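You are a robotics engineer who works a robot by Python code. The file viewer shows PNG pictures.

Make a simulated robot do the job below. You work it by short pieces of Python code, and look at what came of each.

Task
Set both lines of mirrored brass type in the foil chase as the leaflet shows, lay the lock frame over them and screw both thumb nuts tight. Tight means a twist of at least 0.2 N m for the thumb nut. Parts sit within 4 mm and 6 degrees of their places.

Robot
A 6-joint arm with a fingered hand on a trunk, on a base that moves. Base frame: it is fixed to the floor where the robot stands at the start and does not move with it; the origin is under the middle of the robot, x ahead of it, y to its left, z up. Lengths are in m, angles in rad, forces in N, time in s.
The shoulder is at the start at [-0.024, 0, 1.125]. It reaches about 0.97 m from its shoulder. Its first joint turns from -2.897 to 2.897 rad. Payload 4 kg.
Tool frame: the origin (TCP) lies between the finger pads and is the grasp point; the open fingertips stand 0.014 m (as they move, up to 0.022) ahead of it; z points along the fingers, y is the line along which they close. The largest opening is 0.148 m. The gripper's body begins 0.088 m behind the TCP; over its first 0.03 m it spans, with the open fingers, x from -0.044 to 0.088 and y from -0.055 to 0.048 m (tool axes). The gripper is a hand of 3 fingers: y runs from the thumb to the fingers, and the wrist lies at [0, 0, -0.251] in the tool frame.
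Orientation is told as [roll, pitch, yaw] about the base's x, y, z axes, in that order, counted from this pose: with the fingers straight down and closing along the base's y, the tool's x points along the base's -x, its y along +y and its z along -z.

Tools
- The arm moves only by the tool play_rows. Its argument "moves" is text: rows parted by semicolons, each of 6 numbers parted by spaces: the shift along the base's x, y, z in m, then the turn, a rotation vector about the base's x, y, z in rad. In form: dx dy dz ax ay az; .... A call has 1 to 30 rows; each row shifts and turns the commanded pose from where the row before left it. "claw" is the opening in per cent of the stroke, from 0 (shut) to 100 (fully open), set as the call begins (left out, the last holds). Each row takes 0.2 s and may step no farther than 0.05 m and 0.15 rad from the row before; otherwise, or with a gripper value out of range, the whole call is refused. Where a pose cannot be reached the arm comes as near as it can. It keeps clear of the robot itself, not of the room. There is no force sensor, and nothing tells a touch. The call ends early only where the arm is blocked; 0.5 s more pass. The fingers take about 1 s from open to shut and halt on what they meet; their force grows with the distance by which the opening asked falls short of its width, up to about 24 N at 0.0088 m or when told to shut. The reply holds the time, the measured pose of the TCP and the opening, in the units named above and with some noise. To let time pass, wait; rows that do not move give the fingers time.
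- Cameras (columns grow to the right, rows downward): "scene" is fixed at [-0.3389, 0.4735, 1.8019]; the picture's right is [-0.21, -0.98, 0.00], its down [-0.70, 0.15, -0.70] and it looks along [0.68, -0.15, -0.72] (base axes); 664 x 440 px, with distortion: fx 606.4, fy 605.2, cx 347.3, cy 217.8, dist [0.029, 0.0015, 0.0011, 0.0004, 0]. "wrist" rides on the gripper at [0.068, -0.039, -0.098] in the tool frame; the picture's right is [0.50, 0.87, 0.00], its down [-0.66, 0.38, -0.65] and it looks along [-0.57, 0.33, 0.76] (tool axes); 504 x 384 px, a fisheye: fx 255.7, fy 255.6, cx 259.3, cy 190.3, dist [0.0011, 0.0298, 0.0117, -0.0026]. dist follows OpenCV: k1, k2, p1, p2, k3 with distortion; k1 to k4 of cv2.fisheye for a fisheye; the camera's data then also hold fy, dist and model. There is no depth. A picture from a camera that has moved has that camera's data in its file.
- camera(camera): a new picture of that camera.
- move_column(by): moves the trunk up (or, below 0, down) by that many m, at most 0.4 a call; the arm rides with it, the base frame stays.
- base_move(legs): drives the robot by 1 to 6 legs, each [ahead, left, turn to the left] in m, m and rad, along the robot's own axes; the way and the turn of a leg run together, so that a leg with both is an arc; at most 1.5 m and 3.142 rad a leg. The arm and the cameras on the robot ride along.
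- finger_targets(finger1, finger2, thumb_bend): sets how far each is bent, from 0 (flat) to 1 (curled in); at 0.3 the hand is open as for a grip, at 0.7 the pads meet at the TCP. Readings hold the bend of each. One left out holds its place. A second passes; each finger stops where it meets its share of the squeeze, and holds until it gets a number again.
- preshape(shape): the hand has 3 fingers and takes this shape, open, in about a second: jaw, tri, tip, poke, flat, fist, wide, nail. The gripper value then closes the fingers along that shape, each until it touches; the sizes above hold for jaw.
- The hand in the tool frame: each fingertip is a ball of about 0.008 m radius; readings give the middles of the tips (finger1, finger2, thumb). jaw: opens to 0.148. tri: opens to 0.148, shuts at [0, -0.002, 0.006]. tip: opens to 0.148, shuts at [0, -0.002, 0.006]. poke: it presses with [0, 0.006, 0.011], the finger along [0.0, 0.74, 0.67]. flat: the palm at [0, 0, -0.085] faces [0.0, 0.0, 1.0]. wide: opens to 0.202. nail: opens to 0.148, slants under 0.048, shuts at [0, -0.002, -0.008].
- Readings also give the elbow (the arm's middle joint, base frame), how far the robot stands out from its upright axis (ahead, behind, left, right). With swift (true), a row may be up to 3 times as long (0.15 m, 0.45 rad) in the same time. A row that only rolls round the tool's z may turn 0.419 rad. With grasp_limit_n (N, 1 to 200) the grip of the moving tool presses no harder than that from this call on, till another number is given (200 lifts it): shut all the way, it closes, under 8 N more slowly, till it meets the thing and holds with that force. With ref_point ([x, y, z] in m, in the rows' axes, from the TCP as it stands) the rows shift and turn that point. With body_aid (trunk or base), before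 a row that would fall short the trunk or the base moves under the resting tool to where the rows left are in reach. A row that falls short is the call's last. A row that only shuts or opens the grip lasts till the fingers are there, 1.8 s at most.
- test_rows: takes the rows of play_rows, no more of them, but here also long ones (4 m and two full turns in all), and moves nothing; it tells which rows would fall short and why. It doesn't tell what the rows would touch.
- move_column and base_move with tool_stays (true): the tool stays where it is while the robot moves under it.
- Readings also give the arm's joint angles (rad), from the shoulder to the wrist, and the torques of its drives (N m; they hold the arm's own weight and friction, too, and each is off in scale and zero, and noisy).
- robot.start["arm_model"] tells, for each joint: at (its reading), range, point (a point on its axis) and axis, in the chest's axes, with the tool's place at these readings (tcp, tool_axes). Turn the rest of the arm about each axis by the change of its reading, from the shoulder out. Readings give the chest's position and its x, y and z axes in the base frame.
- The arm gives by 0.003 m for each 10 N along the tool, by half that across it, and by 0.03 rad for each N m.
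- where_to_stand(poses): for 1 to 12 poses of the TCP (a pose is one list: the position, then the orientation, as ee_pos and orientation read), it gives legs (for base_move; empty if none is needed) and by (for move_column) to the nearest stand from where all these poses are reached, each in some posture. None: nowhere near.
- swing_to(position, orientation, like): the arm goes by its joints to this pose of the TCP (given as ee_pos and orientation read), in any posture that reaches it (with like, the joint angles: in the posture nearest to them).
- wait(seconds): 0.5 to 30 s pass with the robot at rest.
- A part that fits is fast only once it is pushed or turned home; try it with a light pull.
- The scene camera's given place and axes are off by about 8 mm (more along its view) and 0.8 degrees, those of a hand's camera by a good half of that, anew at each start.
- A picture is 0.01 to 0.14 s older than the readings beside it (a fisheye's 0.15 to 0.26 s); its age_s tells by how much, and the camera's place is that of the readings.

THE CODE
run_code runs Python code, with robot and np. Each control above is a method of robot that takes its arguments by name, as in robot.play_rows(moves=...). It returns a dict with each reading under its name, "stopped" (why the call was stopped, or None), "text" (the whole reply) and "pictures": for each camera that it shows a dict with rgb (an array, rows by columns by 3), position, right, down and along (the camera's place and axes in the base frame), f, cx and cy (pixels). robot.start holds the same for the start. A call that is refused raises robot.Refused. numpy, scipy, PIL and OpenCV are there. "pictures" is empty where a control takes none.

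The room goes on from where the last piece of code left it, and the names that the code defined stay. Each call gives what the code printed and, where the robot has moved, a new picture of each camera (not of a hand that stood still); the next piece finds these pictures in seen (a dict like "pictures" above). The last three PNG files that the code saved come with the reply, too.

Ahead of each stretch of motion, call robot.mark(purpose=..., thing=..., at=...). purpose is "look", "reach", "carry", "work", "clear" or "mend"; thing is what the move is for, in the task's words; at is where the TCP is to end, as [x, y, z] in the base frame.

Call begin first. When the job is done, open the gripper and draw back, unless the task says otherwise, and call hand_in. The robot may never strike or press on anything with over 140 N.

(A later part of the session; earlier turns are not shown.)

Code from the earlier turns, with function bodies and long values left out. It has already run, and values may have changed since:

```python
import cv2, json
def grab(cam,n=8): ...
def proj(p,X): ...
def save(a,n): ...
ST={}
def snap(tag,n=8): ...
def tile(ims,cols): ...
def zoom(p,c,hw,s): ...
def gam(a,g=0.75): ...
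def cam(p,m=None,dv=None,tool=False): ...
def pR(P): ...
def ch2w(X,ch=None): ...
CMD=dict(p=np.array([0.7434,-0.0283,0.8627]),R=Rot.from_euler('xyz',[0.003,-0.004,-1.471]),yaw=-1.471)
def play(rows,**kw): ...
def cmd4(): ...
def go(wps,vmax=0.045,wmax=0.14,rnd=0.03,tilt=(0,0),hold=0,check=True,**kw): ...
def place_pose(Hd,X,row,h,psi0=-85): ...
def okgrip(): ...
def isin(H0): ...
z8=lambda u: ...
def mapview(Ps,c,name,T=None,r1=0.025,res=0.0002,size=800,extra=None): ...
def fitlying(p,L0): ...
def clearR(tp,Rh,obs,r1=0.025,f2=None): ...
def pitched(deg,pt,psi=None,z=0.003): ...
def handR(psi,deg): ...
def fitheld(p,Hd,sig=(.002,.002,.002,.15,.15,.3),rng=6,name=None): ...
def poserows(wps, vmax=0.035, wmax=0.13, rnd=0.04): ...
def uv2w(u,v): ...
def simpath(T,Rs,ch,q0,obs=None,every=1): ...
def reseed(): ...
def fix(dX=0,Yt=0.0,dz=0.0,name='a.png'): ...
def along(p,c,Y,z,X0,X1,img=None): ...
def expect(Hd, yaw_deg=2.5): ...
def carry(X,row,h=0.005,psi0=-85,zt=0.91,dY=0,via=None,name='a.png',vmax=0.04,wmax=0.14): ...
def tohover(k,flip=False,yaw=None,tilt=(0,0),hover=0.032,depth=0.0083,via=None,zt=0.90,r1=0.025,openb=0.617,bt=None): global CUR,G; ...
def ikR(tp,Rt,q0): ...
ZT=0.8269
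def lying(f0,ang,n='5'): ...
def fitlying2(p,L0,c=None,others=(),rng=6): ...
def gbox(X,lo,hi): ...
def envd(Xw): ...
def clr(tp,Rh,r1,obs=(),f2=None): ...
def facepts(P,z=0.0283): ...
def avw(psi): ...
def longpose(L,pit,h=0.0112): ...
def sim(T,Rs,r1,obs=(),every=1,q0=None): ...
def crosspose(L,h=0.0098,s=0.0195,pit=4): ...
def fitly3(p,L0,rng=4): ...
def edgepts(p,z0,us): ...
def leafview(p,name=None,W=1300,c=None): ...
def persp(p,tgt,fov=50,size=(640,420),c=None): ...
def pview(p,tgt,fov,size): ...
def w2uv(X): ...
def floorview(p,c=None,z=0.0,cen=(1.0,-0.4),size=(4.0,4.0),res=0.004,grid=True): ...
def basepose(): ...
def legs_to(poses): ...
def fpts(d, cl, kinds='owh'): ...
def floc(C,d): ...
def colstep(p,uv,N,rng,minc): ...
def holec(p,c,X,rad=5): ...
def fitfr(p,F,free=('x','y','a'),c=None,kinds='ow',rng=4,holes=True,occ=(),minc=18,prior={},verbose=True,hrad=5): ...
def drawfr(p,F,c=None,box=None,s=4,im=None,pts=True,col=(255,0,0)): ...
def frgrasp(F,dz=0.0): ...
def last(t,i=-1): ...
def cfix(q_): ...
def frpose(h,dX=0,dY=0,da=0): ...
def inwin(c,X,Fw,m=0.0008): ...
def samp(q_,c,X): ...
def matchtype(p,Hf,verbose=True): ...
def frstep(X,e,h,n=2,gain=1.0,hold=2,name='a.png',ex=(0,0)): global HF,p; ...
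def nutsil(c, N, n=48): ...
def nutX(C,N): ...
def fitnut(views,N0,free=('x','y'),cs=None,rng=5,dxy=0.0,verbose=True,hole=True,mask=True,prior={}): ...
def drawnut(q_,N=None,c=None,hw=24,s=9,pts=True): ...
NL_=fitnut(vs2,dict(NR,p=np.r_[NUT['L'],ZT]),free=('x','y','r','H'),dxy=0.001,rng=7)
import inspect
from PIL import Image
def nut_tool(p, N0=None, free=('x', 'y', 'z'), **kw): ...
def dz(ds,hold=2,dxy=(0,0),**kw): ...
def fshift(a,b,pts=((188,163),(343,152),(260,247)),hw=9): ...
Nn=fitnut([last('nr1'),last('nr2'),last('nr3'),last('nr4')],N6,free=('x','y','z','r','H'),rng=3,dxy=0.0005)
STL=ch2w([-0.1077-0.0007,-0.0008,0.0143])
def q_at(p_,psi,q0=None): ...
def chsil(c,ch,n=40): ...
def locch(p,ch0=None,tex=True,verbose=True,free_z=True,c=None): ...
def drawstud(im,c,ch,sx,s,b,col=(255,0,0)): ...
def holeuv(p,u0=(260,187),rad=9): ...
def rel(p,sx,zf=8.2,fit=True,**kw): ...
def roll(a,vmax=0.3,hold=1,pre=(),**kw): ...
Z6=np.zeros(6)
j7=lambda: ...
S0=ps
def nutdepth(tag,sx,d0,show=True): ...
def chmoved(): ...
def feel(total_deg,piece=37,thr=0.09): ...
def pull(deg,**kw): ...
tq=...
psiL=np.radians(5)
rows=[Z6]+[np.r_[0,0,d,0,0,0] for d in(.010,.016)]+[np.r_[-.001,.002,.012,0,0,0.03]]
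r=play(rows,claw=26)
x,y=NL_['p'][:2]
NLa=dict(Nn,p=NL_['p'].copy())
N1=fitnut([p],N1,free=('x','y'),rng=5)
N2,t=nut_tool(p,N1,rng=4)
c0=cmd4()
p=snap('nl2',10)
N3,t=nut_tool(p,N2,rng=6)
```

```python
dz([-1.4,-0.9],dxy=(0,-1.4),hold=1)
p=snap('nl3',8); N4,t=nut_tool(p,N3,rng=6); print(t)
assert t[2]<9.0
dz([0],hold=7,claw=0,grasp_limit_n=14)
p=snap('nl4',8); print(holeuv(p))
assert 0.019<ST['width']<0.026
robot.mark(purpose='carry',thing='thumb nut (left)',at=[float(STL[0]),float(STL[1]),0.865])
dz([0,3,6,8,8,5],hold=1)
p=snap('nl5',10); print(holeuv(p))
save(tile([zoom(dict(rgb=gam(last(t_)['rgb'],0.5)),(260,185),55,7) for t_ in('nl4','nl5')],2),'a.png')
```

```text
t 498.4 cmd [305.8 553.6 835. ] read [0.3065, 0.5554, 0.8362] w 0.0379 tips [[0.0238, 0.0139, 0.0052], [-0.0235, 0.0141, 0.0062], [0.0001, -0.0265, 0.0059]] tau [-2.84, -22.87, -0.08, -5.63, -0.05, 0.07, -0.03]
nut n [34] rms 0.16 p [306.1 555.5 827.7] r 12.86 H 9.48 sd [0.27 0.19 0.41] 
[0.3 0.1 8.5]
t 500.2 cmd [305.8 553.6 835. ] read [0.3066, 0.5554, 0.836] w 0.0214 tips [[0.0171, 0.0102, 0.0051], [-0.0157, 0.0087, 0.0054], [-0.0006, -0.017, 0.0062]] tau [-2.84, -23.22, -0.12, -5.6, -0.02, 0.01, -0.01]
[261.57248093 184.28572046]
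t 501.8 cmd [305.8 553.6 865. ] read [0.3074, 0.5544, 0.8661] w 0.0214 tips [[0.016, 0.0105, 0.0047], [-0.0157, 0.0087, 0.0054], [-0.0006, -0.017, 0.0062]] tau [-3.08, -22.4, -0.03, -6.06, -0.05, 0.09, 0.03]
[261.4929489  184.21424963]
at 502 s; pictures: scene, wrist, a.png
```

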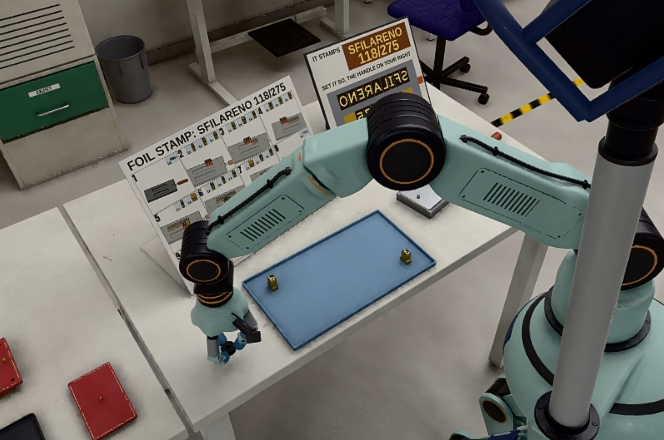

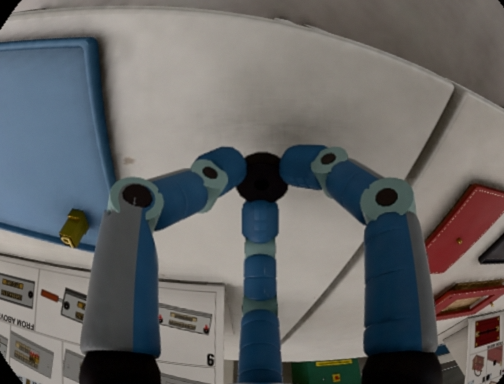

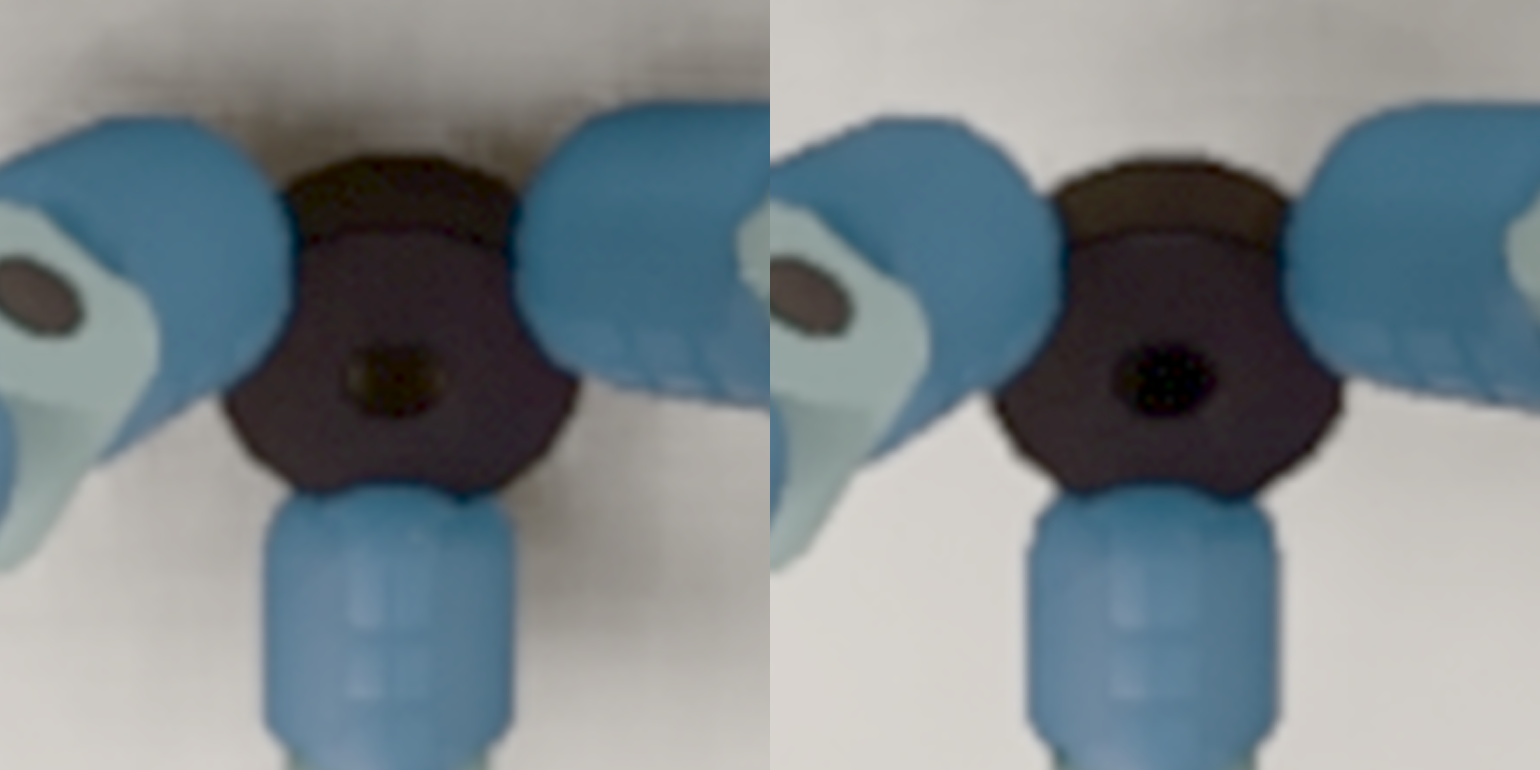

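```python
psi=np.radians(90); qq=q_at(STL+(0,0,.0),psi)[0]; psi+=np.radians(qq[-1]+166); print(np.degrees(psi),q_at(STL+(0,0,.0),psi),q_at(STL+(0,0,.03),psi))
c0=cmd4()
go([[c0[0]+.012,c0[1]-.017,0.897,c0[3]+.10],[STL[0]-.010,STL[1]+.014,0.903,psi-0.06],[STL[0],STL[1],0.893,psi]],vmax=0.04,rnd=0.02,hold=2)
p=snap('sl1',10); print(ST['fingertips'],ST['width'],ST['joint torques'])
d=rel(p,-1,zf=8.4); c=cam(p)
s=4; b=(110,20); im=gam(cv2.resize(p['rgb'][b[1]:b[1]+240,b[0]:b[0]+260],None,fx=s,fy=s,interpolation=cv2.INTER_CUBIC))
for u in p['chpts']: cv2.circle(im,tuple(np.round((u-b+.5)*s-.5).astype(int)),1,(0,255,0),-1)
for u in proj(c,ch2w(chsil(c,p['ch'])[0],p['ch'])): cv2.circle(im,tuple(np.round((u-b+.5)*s-.5).astype(int)),1,(255,0,0),-1)
s=20; b=(243,124); im2=gam(cv2.resize(p['rgb'][b[1]:b[1]+36,b[0]:b[0]+36],None,fx=s,fy=s,interpolation=cv2.INTER_CUBIC)); drawstud(im2,c,p['ch'],-1,s,b)
save(tile([im,im2],2),'a.png')
```

```text
91.4 (array([  17.6,   30.7,  113.5,    4.8,   28.7, -166. ]), np.float64(0.0)) (array([  17.8,   26.9,  113.5,    4.3,   32.4, -165.6]), np.float64(0.0))
t 505.5 pos [0.6282, 0.0978, 0.8934] ori [0.004, -0.002, 1.596] read-cmd [-0.2 -1.1  0.4] q [  18.   27.  113.    5.   33. -166.]
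[[0.0159, 0.0086, 0.0046], [-0.0157, 0.0087, 0.0054], [-0.0006, -0.017, 0.0062]] 0.0213 [-0.68, -17.35, -0.02, -4.32, -0.1, -0.12, 0.0]
chase n 55 19213 rms 0.12 ncc 0.93 shift [0.57 0.13 0.98] 0.08 sd [0.07 0.12 0.18 0.19]
hole px [260.79 185.13] nut top (tool) [ 1.11 -0.17 -1.1 ] | stud top (tool) [-0.35 -1.68 31.22] | stud - nut foot (world) [  1.39   1.53 -22.82]
at 506 s; pictures: scene, wrist
```

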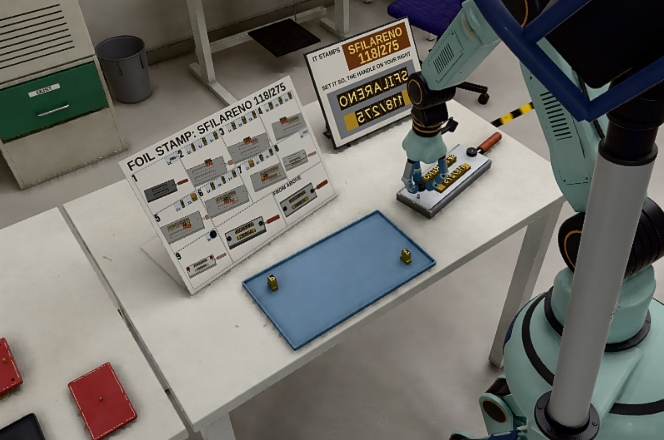

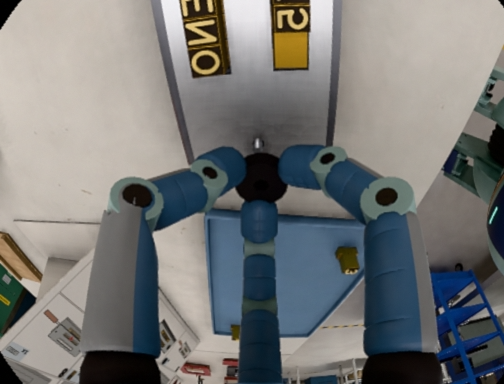

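```python
save(tile([im,im2],2),'c.png')
```

```text
at 506 s; pictures: none, as the robot has not moved
```

```python
import os
print(os.getcwd(),[ (f,os.path.getmtime(f)) for f in os.listdir('.') if f.endswith('.png')][:10]); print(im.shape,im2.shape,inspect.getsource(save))
Image.fromarray(im2).save('d.png')
```

```text
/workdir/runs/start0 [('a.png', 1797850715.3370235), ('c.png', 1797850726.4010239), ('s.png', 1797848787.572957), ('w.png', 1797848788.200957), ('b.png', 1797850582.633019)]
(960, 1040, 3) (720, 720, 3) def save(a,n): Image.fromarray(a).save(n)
at 506 s; pictures: d.png
```

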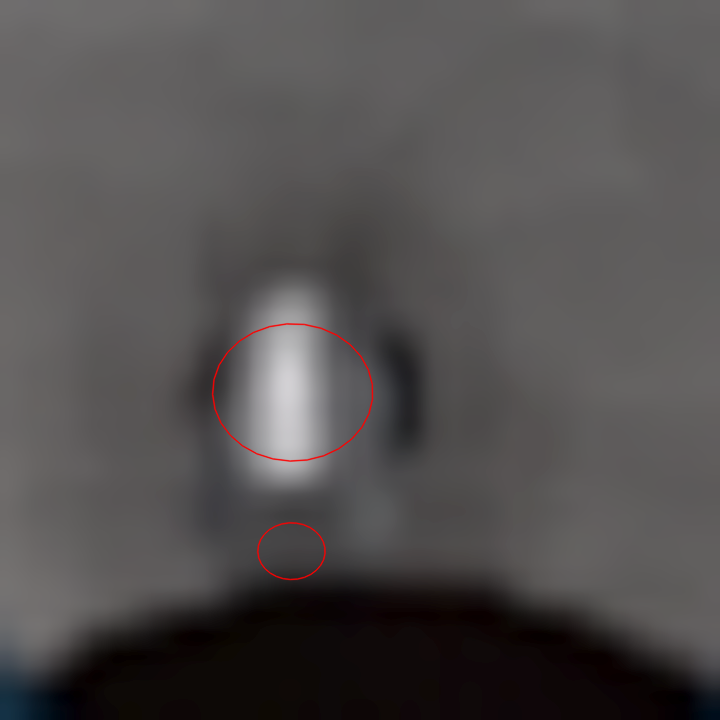

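```python
dz([-6,-8,-5,-1.8],dxy=(1.6,1.1))
p=snap('sl2',10); d=rel(p,-1,zf=8.4)
```

```text
t 506.8 cmd [630.  100.  872.2] read [0.6288, 0.1005, 0.8737] w 0.0212 tips [[0.0158, 0.0113, 0.0055], [-0.0157, 0.0087, 0.0054], [-0.0006, -0.017, 0.0062]] tau [-0.17, -17.68, -0.21, -4.0, -0.04, -0.1, -0.04]
chase n 55 18608 rms 0.13 ncc 0.93 shift [-0.54 -1.18  0.1 ] 0.11 sd [0.07 0.11 0.14 0.19]
hole px [260.88 185.2 ] nut top (tool) [ 1.09 -0.11 -1.1 ] | stud top (tool) [ 2.13  0.81 12.4 ] | stud - nut foot (world) [-0.91 -1.06 -4.  ]
at 507 s; pictures: scene, wrist
```

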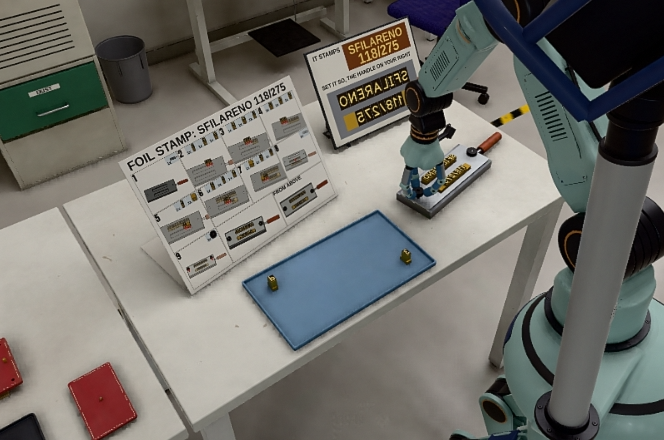

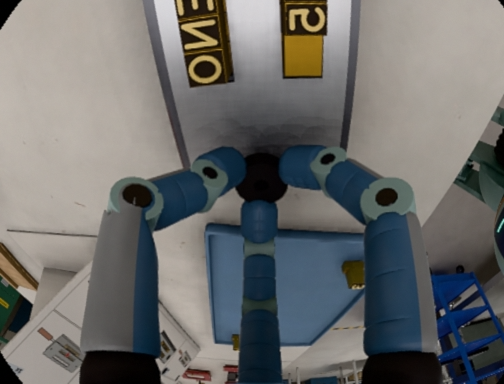

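```python
dz([-2,-1.3],dxy=(-0.7,-1.1))
p=snap('sl3',10); d=rel(p,-1,zf=8.4)
```

```text
t 507.7 cmd [629.3  98.9 868.9] read [0.6292, 0.0992, 0.8701] w 0.0213 tips [[0.0158, 0.0113, 0.0055], [-0.0157, 0.0087, 0.0054], [-0.0006, -0.017, 0.0062]] tau [-0.92, -16.64, -0.23, -3.72, 0.0, 0.11, 0.05]
chase n 54 19336 rms 0.12 ncc 0.94 shift [-0.   -0.26 -0.23] 0.02 sd [0.07 0.11 0.14 0.19]
hole px [260.72 185.28] nut top (tool) [ 1.   -0.15 -1.1 ] | stud top (tool) [0.65 0.   9.13] | stud - nut foot (world) [-0.16  0.35 -0.73]
at 508 s; pictures: scene, wrist
```

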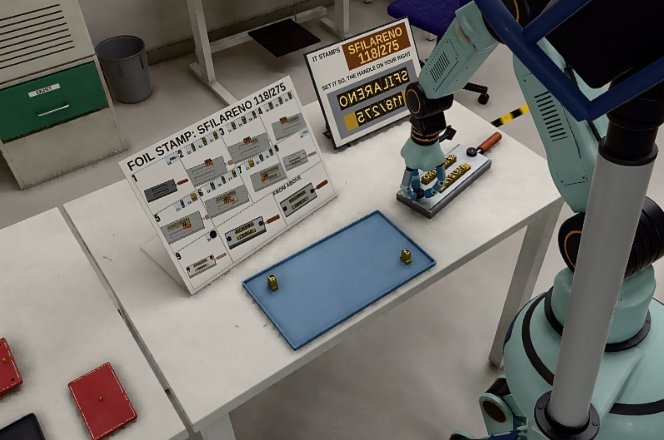

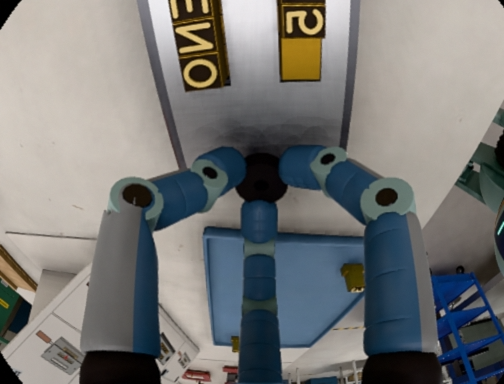

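```python
dz([-2,-1.6])
p=snap('sl4',10); d=rel(p,-1,zf=8.4)
if d[2]>2.2:
    dz([-1.6,-1.4])
    p=snap('sl5',10); d=rel(p,-1,zf=8.4)
save(zoom(dict(rgb=gam(p['rgb'],0.5)),(260,175),55,7),'a.png')
```

```text
t 508.6 cmd [629.3  98.9 865.3] read [0.6291, 0.0989, 0.8664] w 0.0215 tips [[0.0165, 0.0083, 0.0052], [-0.0155, 0.0094, 0.0052], [-0.0006, -0.017, 0.0062]] tau [-1.1, -17.46, -0.08, -3.14, 0.25, 0.42, -0.07]
chase n 51 19677 rms 0.17 ncc 0.94 shift [-0.18 -0.49  0.64] 0.02 sd [0.07 0.1  0.13 0.19]
hole px [260.5  184.69] nut top (tool) [ 1.28 -0.43 -1.1 ] | stud top (tool) [0.33 0.19 4.56] | stud - nut foot (world) [-0.64  0.93  3.84]
at 509 s; pictures: scene, wrist, a.png
```

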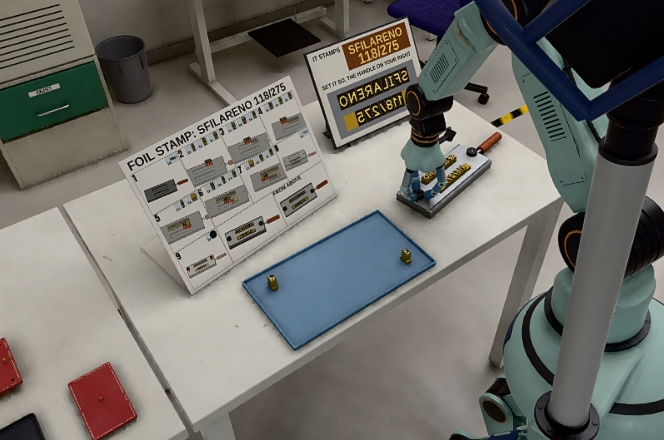

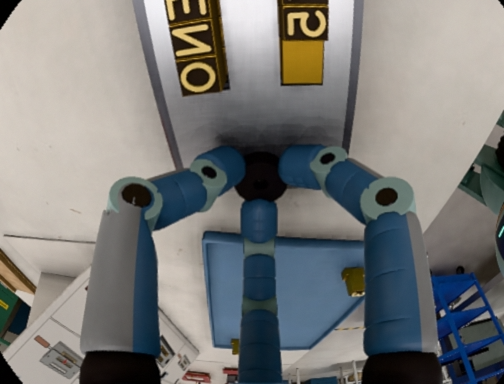

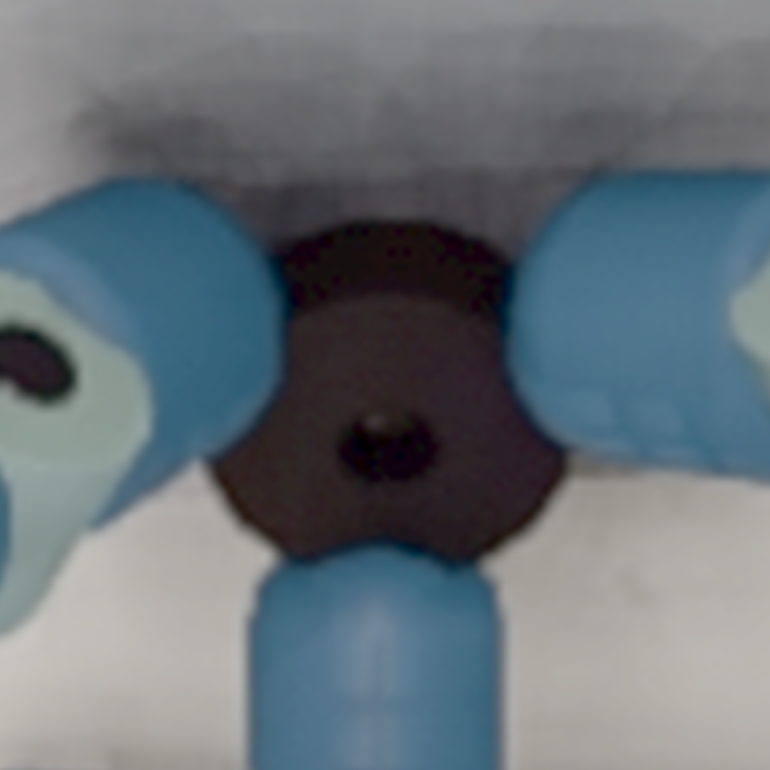

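```python
dz([-1.2,-0.8],dxy=(0.3,0.4),hold=1)
p=snap('sl5',8); d=rel(p,-1,zf=8.4)
robot.mark(purpose='work',thing='thumb nut (left)',at=[float(CMD['p'][0]),float(CMD['p'][1]),0.8605])
roll(np.radians(j7()-167),vmax=0.33,hold=2)
p=snap('tl1',10); d=rel(p,-1,zf=8.4); chmoved()
save(tile([zoom(dict(rgb=gam(last(t_)['rgb'],0.5)),(260,175),55,7) for t_ in('sl5','tl1')],2),'a.png')
```

```text
t 509.4 cmd [629.6  99.3 863.3] read [0.629, 0.0991, 0.866] w 0.0216 tips [[0.0172, 0.009, 0.0048], [-0.0159, 0.0083, 0.0047], [-0.0006, -0.017, 0.0062]] tau [-2.26, -16.02, -0.17, -2.79, 0.33, 0.43, 0.0]
chase n 50 19605 rms 0.19 ncc 0.94 shift [-0.27 -0.5   0.89] 0.08 sd [0.07 0.11 0.13 0.2 ]
hole px [260.74 185.31] nut top (tool) [ 1.   -0.13 -1.1 ] | stud top (tool) [0.53 0.25 3.91] | stud - nut foot (world) [-0.39  0.45  4.5 ]
t 513.8 cmd [629.6  99.3 863.3] psi -241.6 err -0.73 j7 167.8 w 0.0215 
  tips [[0.0172, 0.0099, 0.005], [-0.0154, 0.0092, 0.0045], [-0.0006, -0.017, 0.0062]] tau [-2.22, -17.05, -0.14, -3.63, 0.43, 0.21, 0.02]
chase n 65 27244 rms 0.35 ncc 0.94 shift [ 0.37 -0.19 -0.23] -0.54 sd [0.06 0.1  0.14 0.14]
hole px [261.16 185.71] nut top (tool) [ 0.88  0.18 -1.1 ] | stud top (tool) [0.64 0.08 3.13] | stud - nut foot (world) [-0.05  0.25  5.27]
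scene shift px [(0.14, 0.33), (-0.23, -0.21), (0.25, 0.08), (-0.0, -0.02)]
at 514 s; pictures: scene, wrist, a.png
```

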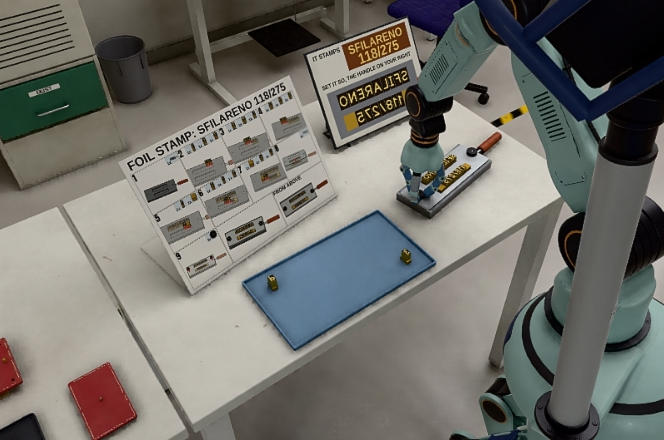

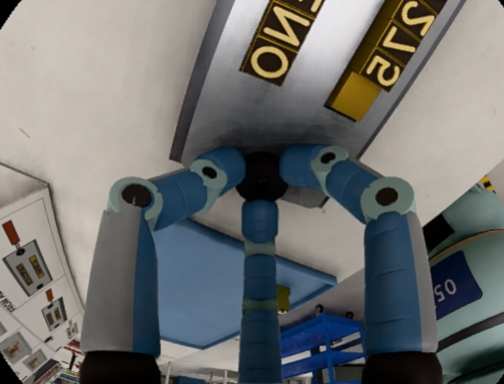

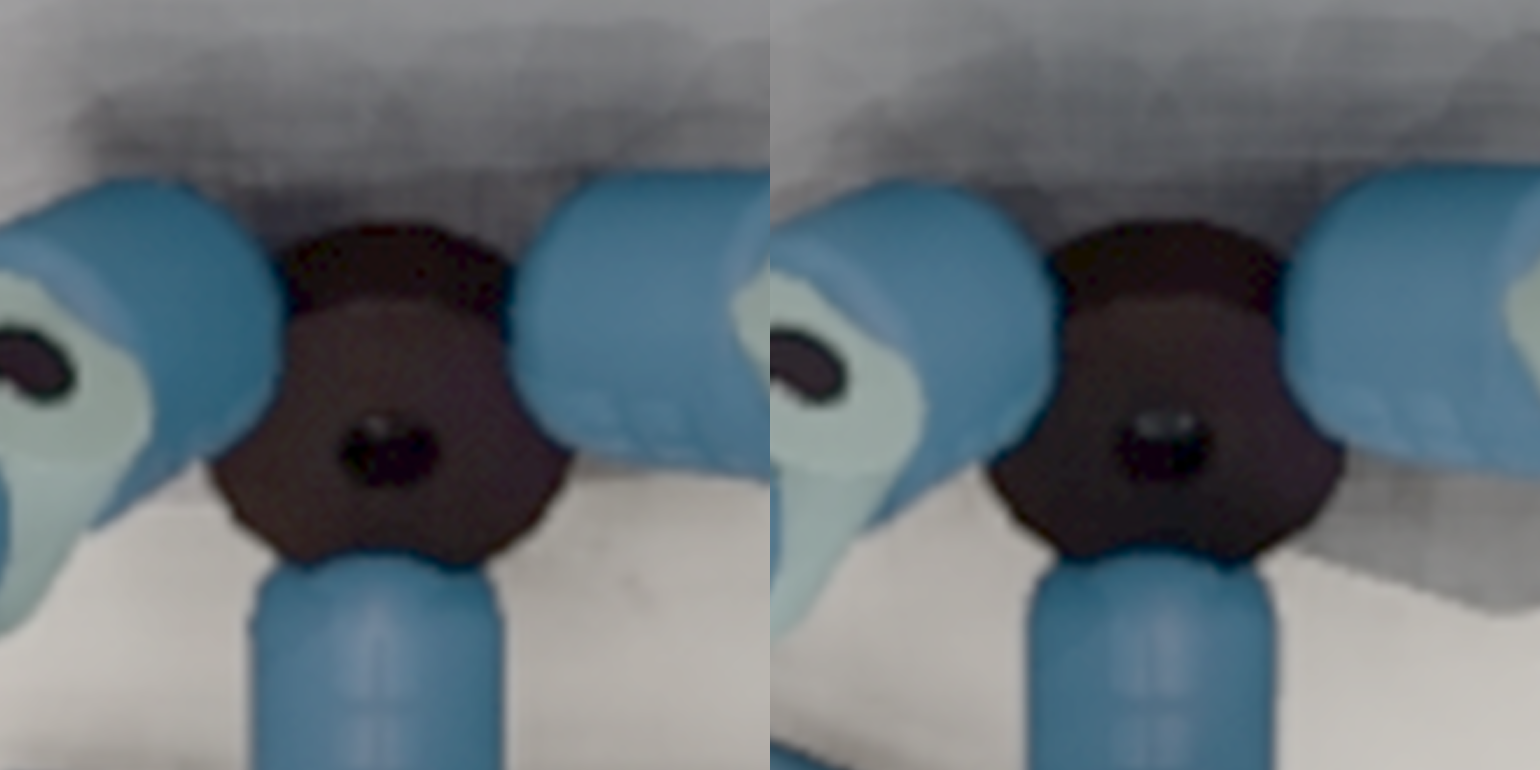

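```python
roll(np.radians(j7()+167),vmax=0.41,hold=2,pre=[Z6],claw=24)
nutdepth('tl2',-1,5.3)
```

```text
t 518.3 cmd [629.6  99.3 863.3] psi 93.2 err -0.01 j7 -167.6 w 0.0353 
  tips [[0.0222, 0.0129, 0.0063], [-0.0215, 0.0131, 0.0063], [-0.0003, -0.0261, 0.0061]] tau [-0.18, -17.84, -0.24, -3.72, -0.03, -0.12, 0.03]
chase n 47 18611 rms 0.17 ncc 0.94 shift [ 0.57  0.63 -0.17] 0.17 sd [0.07 0.12 0.13 0.22]
stud top tool [ 1.57 -0.02  3.07] nut foot below stud top 6.28 n 23 | tips above frame 4.4
at 518 s; pictures: scene, wrist, a.png
```

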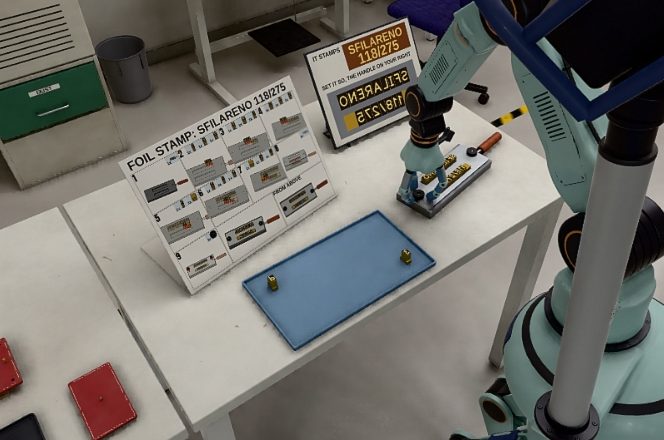

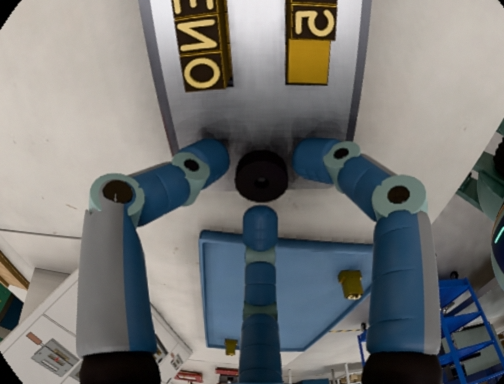

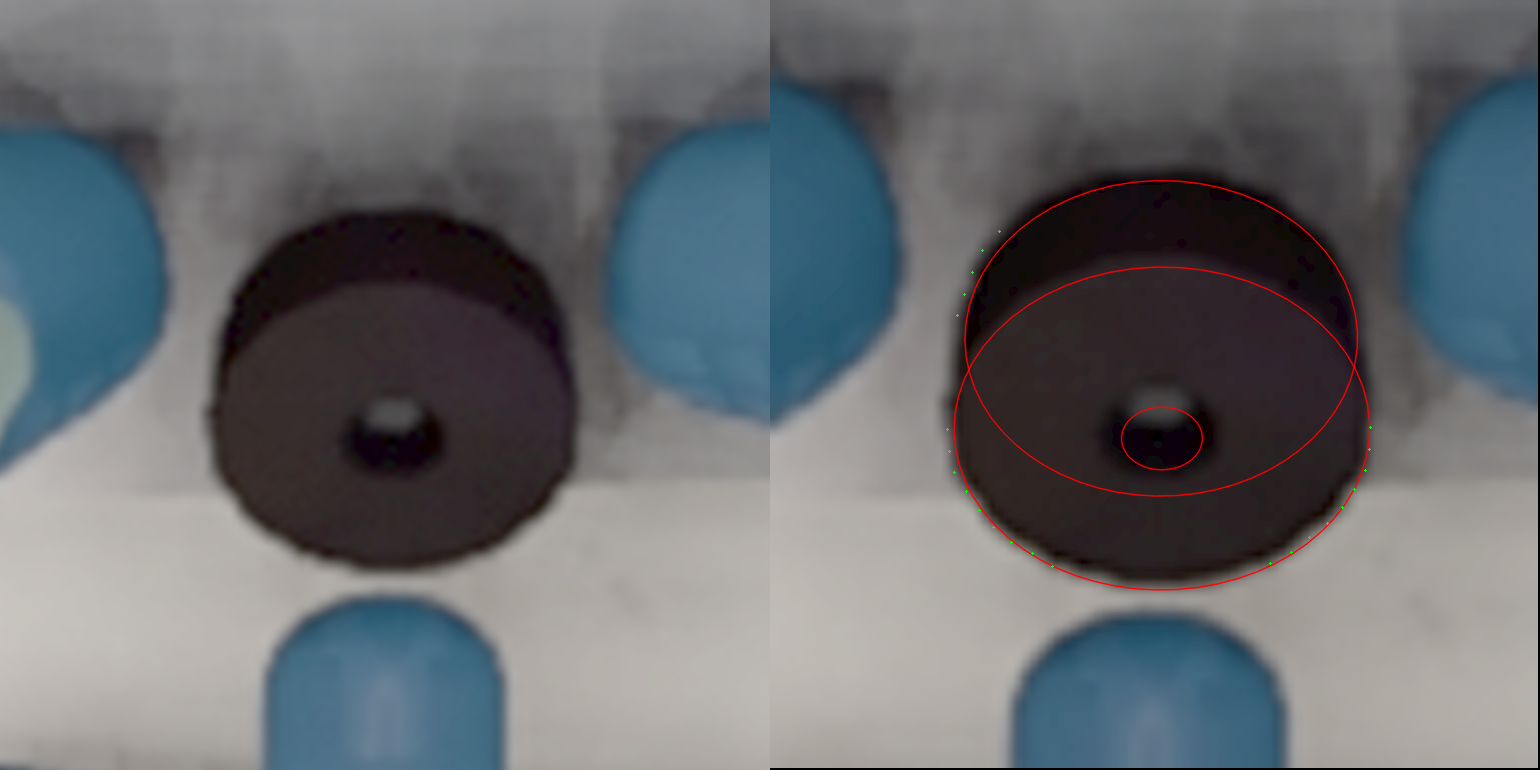

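```python
dz([-1.3],hold=4,dxy=(0.1,-0.9),claw=0,grasp_limit_n=14)
roll(np.radians(j7()-167),vmax=0.38,hold=0)
assert abs(ST['joint torques'][6])<0.1
roll(np.radians(j7()+167),vmax=0.41,hold=2,pre=[Z6],claw=24)
nutdepth('tl3',-1,7.0,show=False); chmoved()
save(tile([zoom(dict(rgb=gam(last(t_)['rgb'],0.5)),(260,178),36,7) for t_ in('tr3','tr5','tr7','tl2','tl3')],3),'a.png')
```

```text
t 519.8 cmd [629.7  98.4 862. ] read [0.629, 0.0987, 0.8629] w 0.0196 tips [[0.0157, 0.0087, 0.0057], [-0.0146, 0.0089, 0.0062], [-0.0009, -0.0192, 0.0059]] tau [-0.56, -16.85, -0.13, -3.37, -0.04, 0.29, 0.04]
t 523.7 cmd [629.7  98.4 862. ] psi -241.4 err 0.01 j7 166.8 w 0.0201 
  tips [[0.0154, 0.0099, 0.0054], [-0.0159, 0.0101, 0.0048], [0.0003, -0.0178, 0.0058]] tau [-0.44, -18.53, -0.15, -4.97, -0.02, 0.02, -0.02]
t 528.2 cmd [629.7  98.4 862. ] psi 92.4 err -0.02 j7 -166.9 w 0.0364 
  tips [[0.0219, 0.0133, 0.0058], [-0.0229, 0.0129, 0.006], [-0.0005, -0.0254, 0.0061]] tau [0.12, -17.54, -0.15, -4.16, 0.0, 0.01, 0.03]
chase n 46 19845 rms 0.22 ncc 0.94 shift [-0.04 -0.46 -0.74] 0.42 sd [0.07 0.11 0.13 0.21]
stud top tool [0.24 0.5  1.34] nut foot below stud top 6.93 n 22 | tips above frame 2.6
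scene shift px [(0.22, 0.26), (-0.84, 0.1), (-0.33, 0.25), (-0.01, 0.02)]
at 528 s; pictures: scene, wrist, a.png
```

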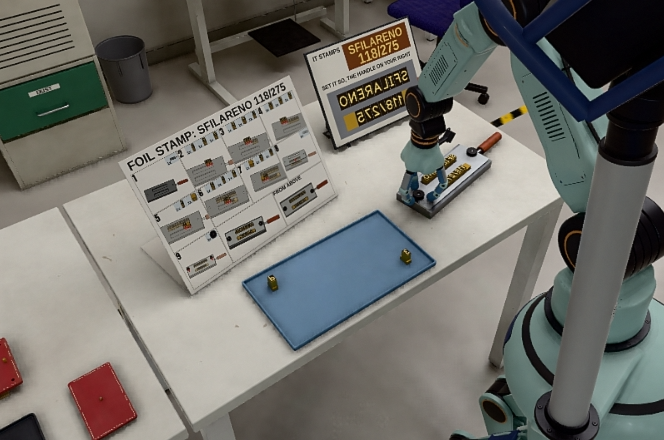

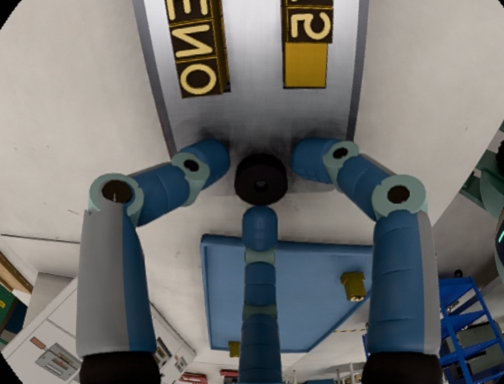

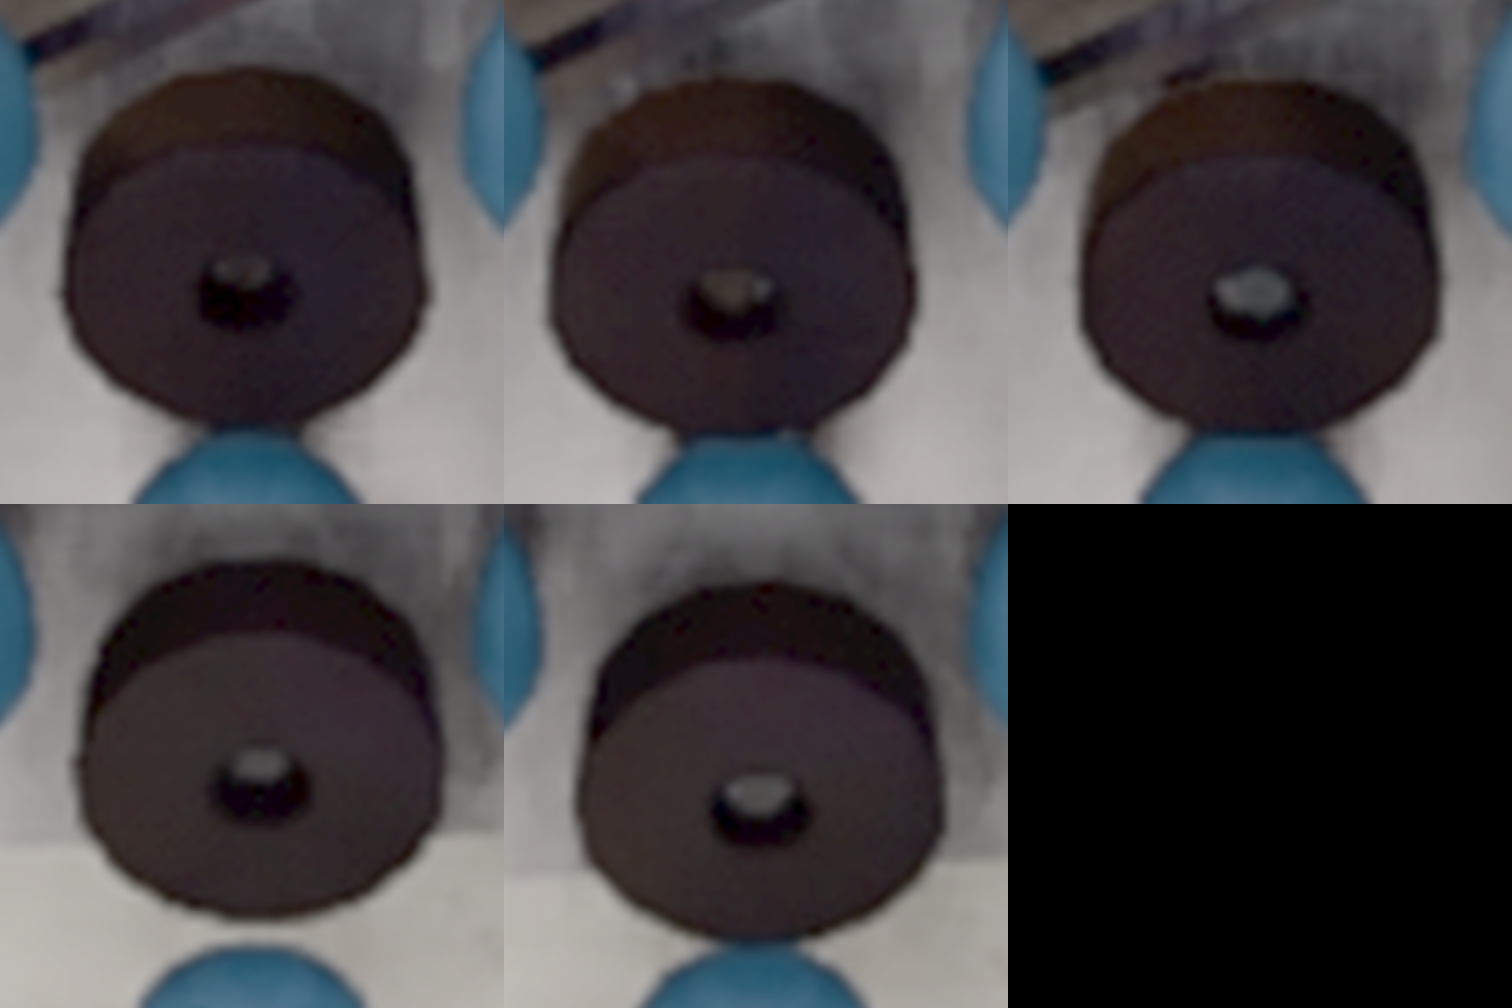

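```python
def chmoved():
    S1=grab('scene',6); print('scene shift px (handle end, handle foot, corner)',fshift(S0,S1,pts=((497,136),(485,147),(488,162)),hw=7))
dz([-0.7],hold=4,claw=0,grasp_limit_n=14)
roll(np.radians(j7()-167),vmax=0.38,hold=0)
assert abs(ST['joint torques'][6])<0.1
roll(np.radians(j7()+167),vmax=0.41,hold=2,pre=[Z6],claw=24)
nutdepth('tl4',-1,8.0,show=False); chmoved()
save(tile([zoom(dict(rgb=gam(last(t_)['rgb'],0.5)),(260,178),36,7) for t_ in('tr7','tl4','tr9')],3),'a.png')
```

```text
t 530.2 cmd [629.7  98.4 861.3] read [0.6296, 0.0982, 0.8631] w 0.022 tips [[0.0149, 0.0088, 0.0058], [-0.0164, 0.0105, 0.0048], [-0.0004, -0.0183, 0.0052]] tau [-0.28, -17.61, -0.14, -4.61, 0.03, -0.33, 0.0]
t 534.0 cmd [629.7  98.4 861.3] psi -241.3 err -0.11 j7 167.0 w 0.0217 
  tips [[0.0147, 0.0068, 0.0058], [-0.0178, 0.0089, 0.0058], [0.0005, -0.0151, 0.0048]] tau [-4.16, -16.91, -0.11, -2.83, 0.86, 0.92, 0.0]
t 538.6 cmd [629.7  98.4 861.3] psi 92.7 err 0.15 j7 -167.7 w 0.037 
  tips [[0.0225, 0.0137, 0.0058], [-0.0227, 0.013, 0.0065], [0.0001, -0.0248, 0.0051]] tau [-0.21, -17.93, -0.16, -3.79, -0.06, -0.14, -0.02]
chase n 48 19043 rms 0.18 ncc 0.94 shift [1.9  0.33 0.2 ] 0.37 sd [0.07 0.11 0.13 0.21]
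stud top tool [ 0.76 -0.51  0.9 ] nut foot below stud top 8.08 n 23 | tips above frame 2.2
scene shift px (handle end, handle foot, corner) [(-0.0, 0.01), (-0.01, 0.04), (-0.05, 0.04)]
at 539 s; pictures: scene, wrist, a.png
```

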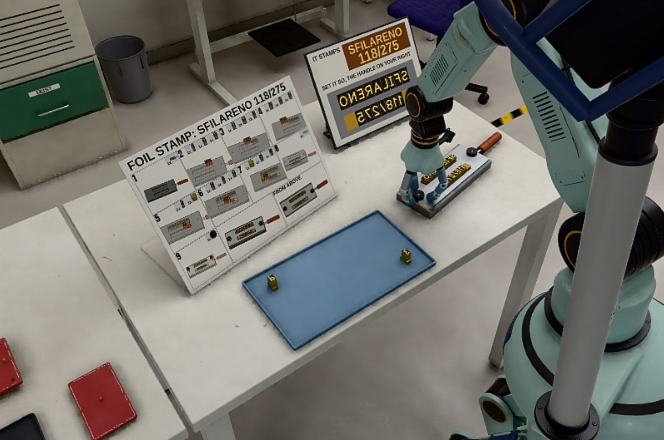

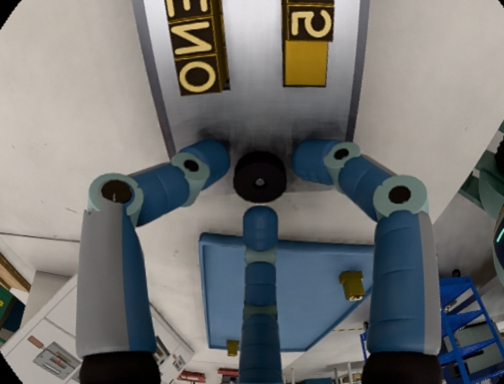

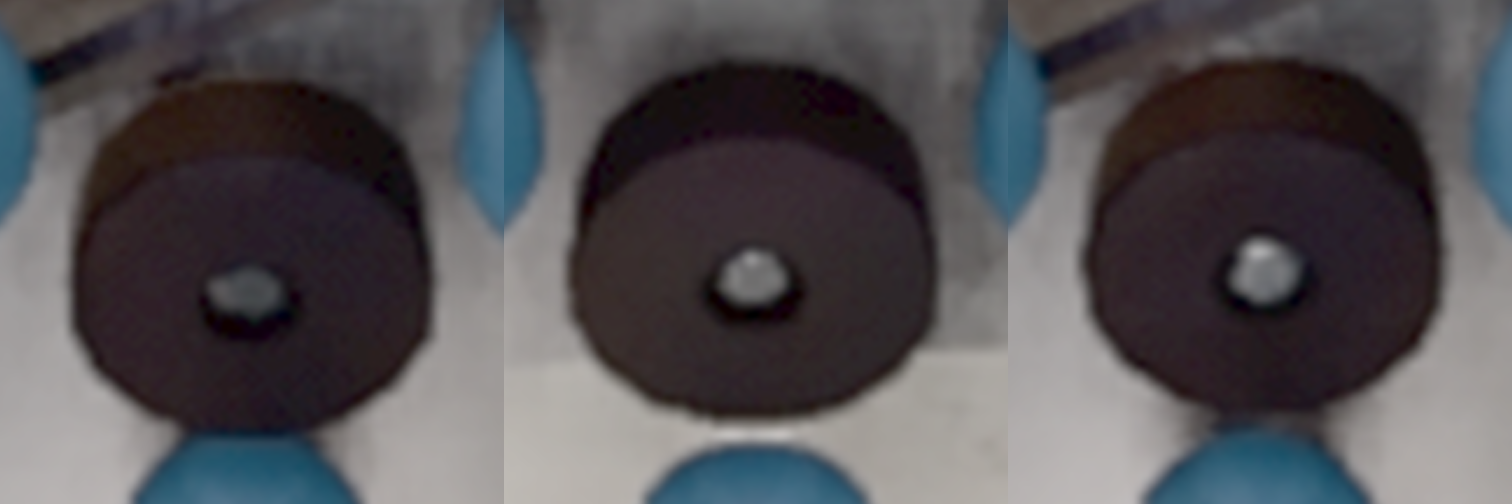

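```python
dz([-0.6],hold=4,dxy=(0,-0.3),claw=0,grasp_limit_n=14)
roll(np.radians(j7()-167),vmax=0.36,hold=0)
if abs(ST['joint torques'][6])<0.2:
    roll(np.radians(j7()+150),vmax=0.41,hold=2,pre=[Z6],claw=24)
    nutdepth('tl5',-1,9.0,show=False); chmoved()
    save(tile([zoom(dict(rgb=gam(last(t_)['rgb'],0.5)),(260,178),36,7) for t_ in('tl4','tl5','tr9')],3),'a.png')
```

```text
t 540.1 cmd [629.7  98.1 860.7] read [0.6318, 0.0993, 0.8628] w 0.0236 tips [[0.0155, 0.0091, 0.005], [-0.0148, 0.0094, 0.0049], [0.0, -0.0177, 0.0056]] tau [0.23, -17.44, -0.19, -4.05, -0.08, -0.16, -0.02]
t 544.1 cmd [629.7  98.1 860.7] psi -241.8 err 0.07 j7 166.9 w 0.0232 
  tips [[0.0155, 0.0091, 0.005], [-0.0148, 0.0094, 0.0049], [0.0, -0.0177, 0.0056]] tau [-0.23, -18.02, -0.15, -3.93, -0.11, -0.14, 0.03]
t 548.4 cmd [629.7  98.1 860.7] psi 75.1 err 0.14 j7 -150.3 w 0.0356 
  tips [[0.0237, 0.0127, 0.0063], [-0.0223, 0.013, 0.0055], [-0.0002, -0.0257, 0.0063]] tau [-0.49, -17.15, -0.06, -4.14, -0.11, 0.01, 0.02]
chase n 41 26795 rms 0.14 ncc 0.95 shift [-0.61  1.08  0.87] 0.49 sd [0.06 0.12 0.15 0.19]
stud top tool [-0.97 -0.08  1.13] nut foot below stud top 8.94 n 22 | tips above frame 2.4
scene shift px (handle end, handle foot, corner) [(-0.03, 0.0), (-0.02, 0.03), (-0.08, 0.08)]
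at 548 s; pictures: scene, wrist, a.png
```

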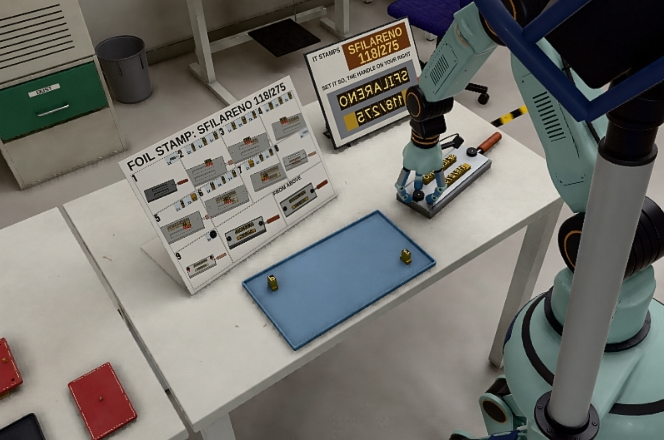

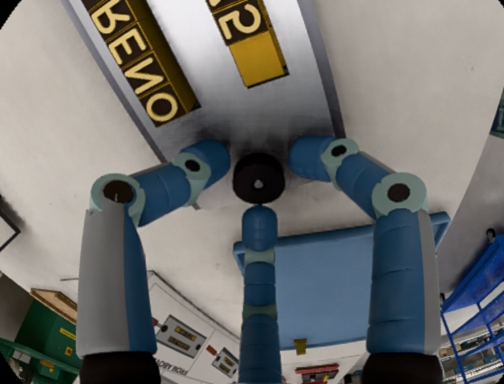

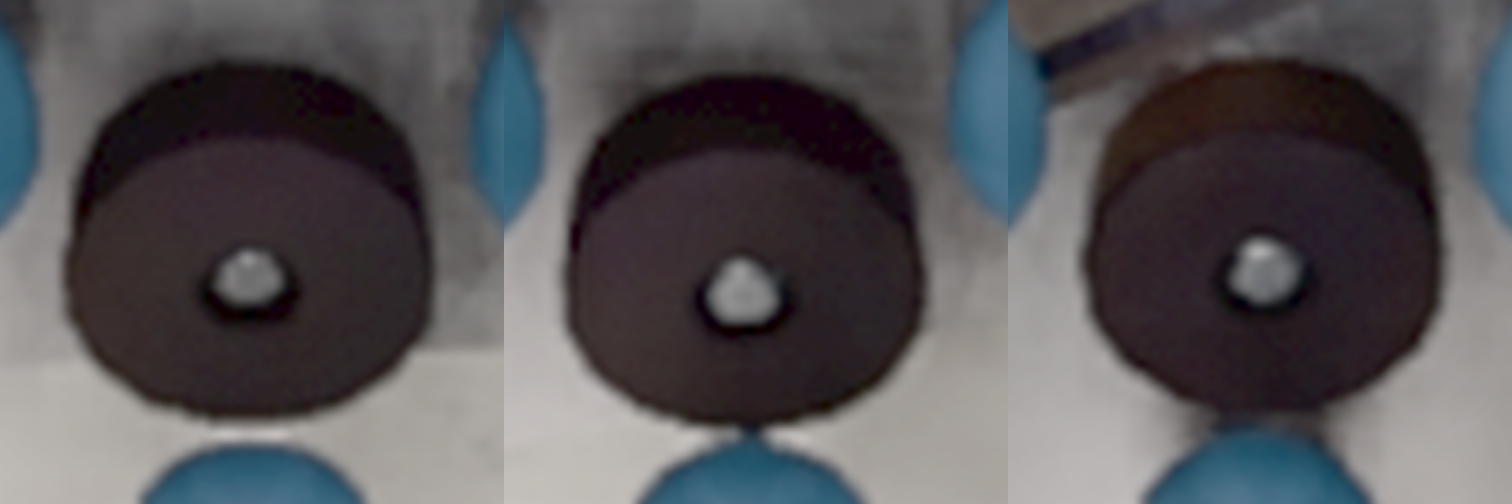

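```python
dz([-1.2],hold=5,dxy=(0.2,0.6),claw=0,grasp_limit_n=200)
hit=feel(-222,piece=37,thr=0.09)
print(hit)
if hit:
    for i in range(5):
        if ST['joint torques'][6]>0.33: break
        pull(15)
chmoved()
p=snap('tl6',8)
save(tile([zoom(dict(rgb=gam(last(t_)['rgb'],0.5)),(260,175),55,7) for t_ in('tr12','tl6')],2),'a.png')
```

```text
t 549.9 cmd [629.9  98.7 859.5] read [0.6302, 0.0998, 0.8614] w 0.022 tips [[0.0151, 0.0106, 0.0047], [-0.0157, 0.0083, 0.005], [0.0007, -0.0174, 0.0052]] tau [-0.73, -15.38, -0.2, -2.51, 0.08, 0.75, 0.02]
t 550.7 j7 -112.6 err 0.30 w 0.0219 tau [-1.96, -15.28, -0.19, -2.69, 0.48, 0.68, 0.1]
True
t 551.5 j7 -97.1 err 0.11 w 0.022 tau [-2.18, -15.84, -0.24, -1.56, 0.42, 0.88, -0.02] tips [[0.0161, 0.0096, 0.0049], [-0.0137, 0.0082, 0.0048], [0.0007, -0.0174, 0.0052]]
t 552.2 j7 -82.9 err 0.05 w 0.022 tau [-1.87, -16.75, -0.21, -2.03, 0.48, 0.98, 0.07] tips [[0.0161, 0.0096, 0.0049], [-0.0137, 0.0082, 0.0048], [0.0007, -0.0174, 0.0052]]
t 553.0 j7 -67.8 err 0.21 w 0.022 tau [-2.23, -16.85, -0.07, -3.12, 0.66, 0.53, 0.02] tips [[0.0169, 0.0088, 0.0053], [-0.0137, 0.0082, 0.0048], [0.0007, -0.0174, 0.0052]]
t 553.7 j7 -53.2 err 0.02 w 0.022 tau [-3.11, -16.03, -0.13, -2.23, 0.83, 0.57, 0.06] tips [[0.0169, 0.0088, 0.0053], [-0.0137, 0.0082, 0.0048], [0.0007, -0.0174, 0.0052]]
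t 554.4 j7 -38.0 err 0.53 w 0.022 tau [-3.8, -16.05, -0.1, -4.07, 0.98, 0.02, 0.14] tips [[0.0172, 0.0077, 0.0051], [-0.0136, 0.0092, 0.0049], [0.0007, -0.0174, 0.0052]]
scene shift px (handle end, handle foot, corner) [(0.01, 0.03), (-0.01, 0.04), (-0.09, 0.11)]
at 554 s; pictures: scene, wrist, a.png
```

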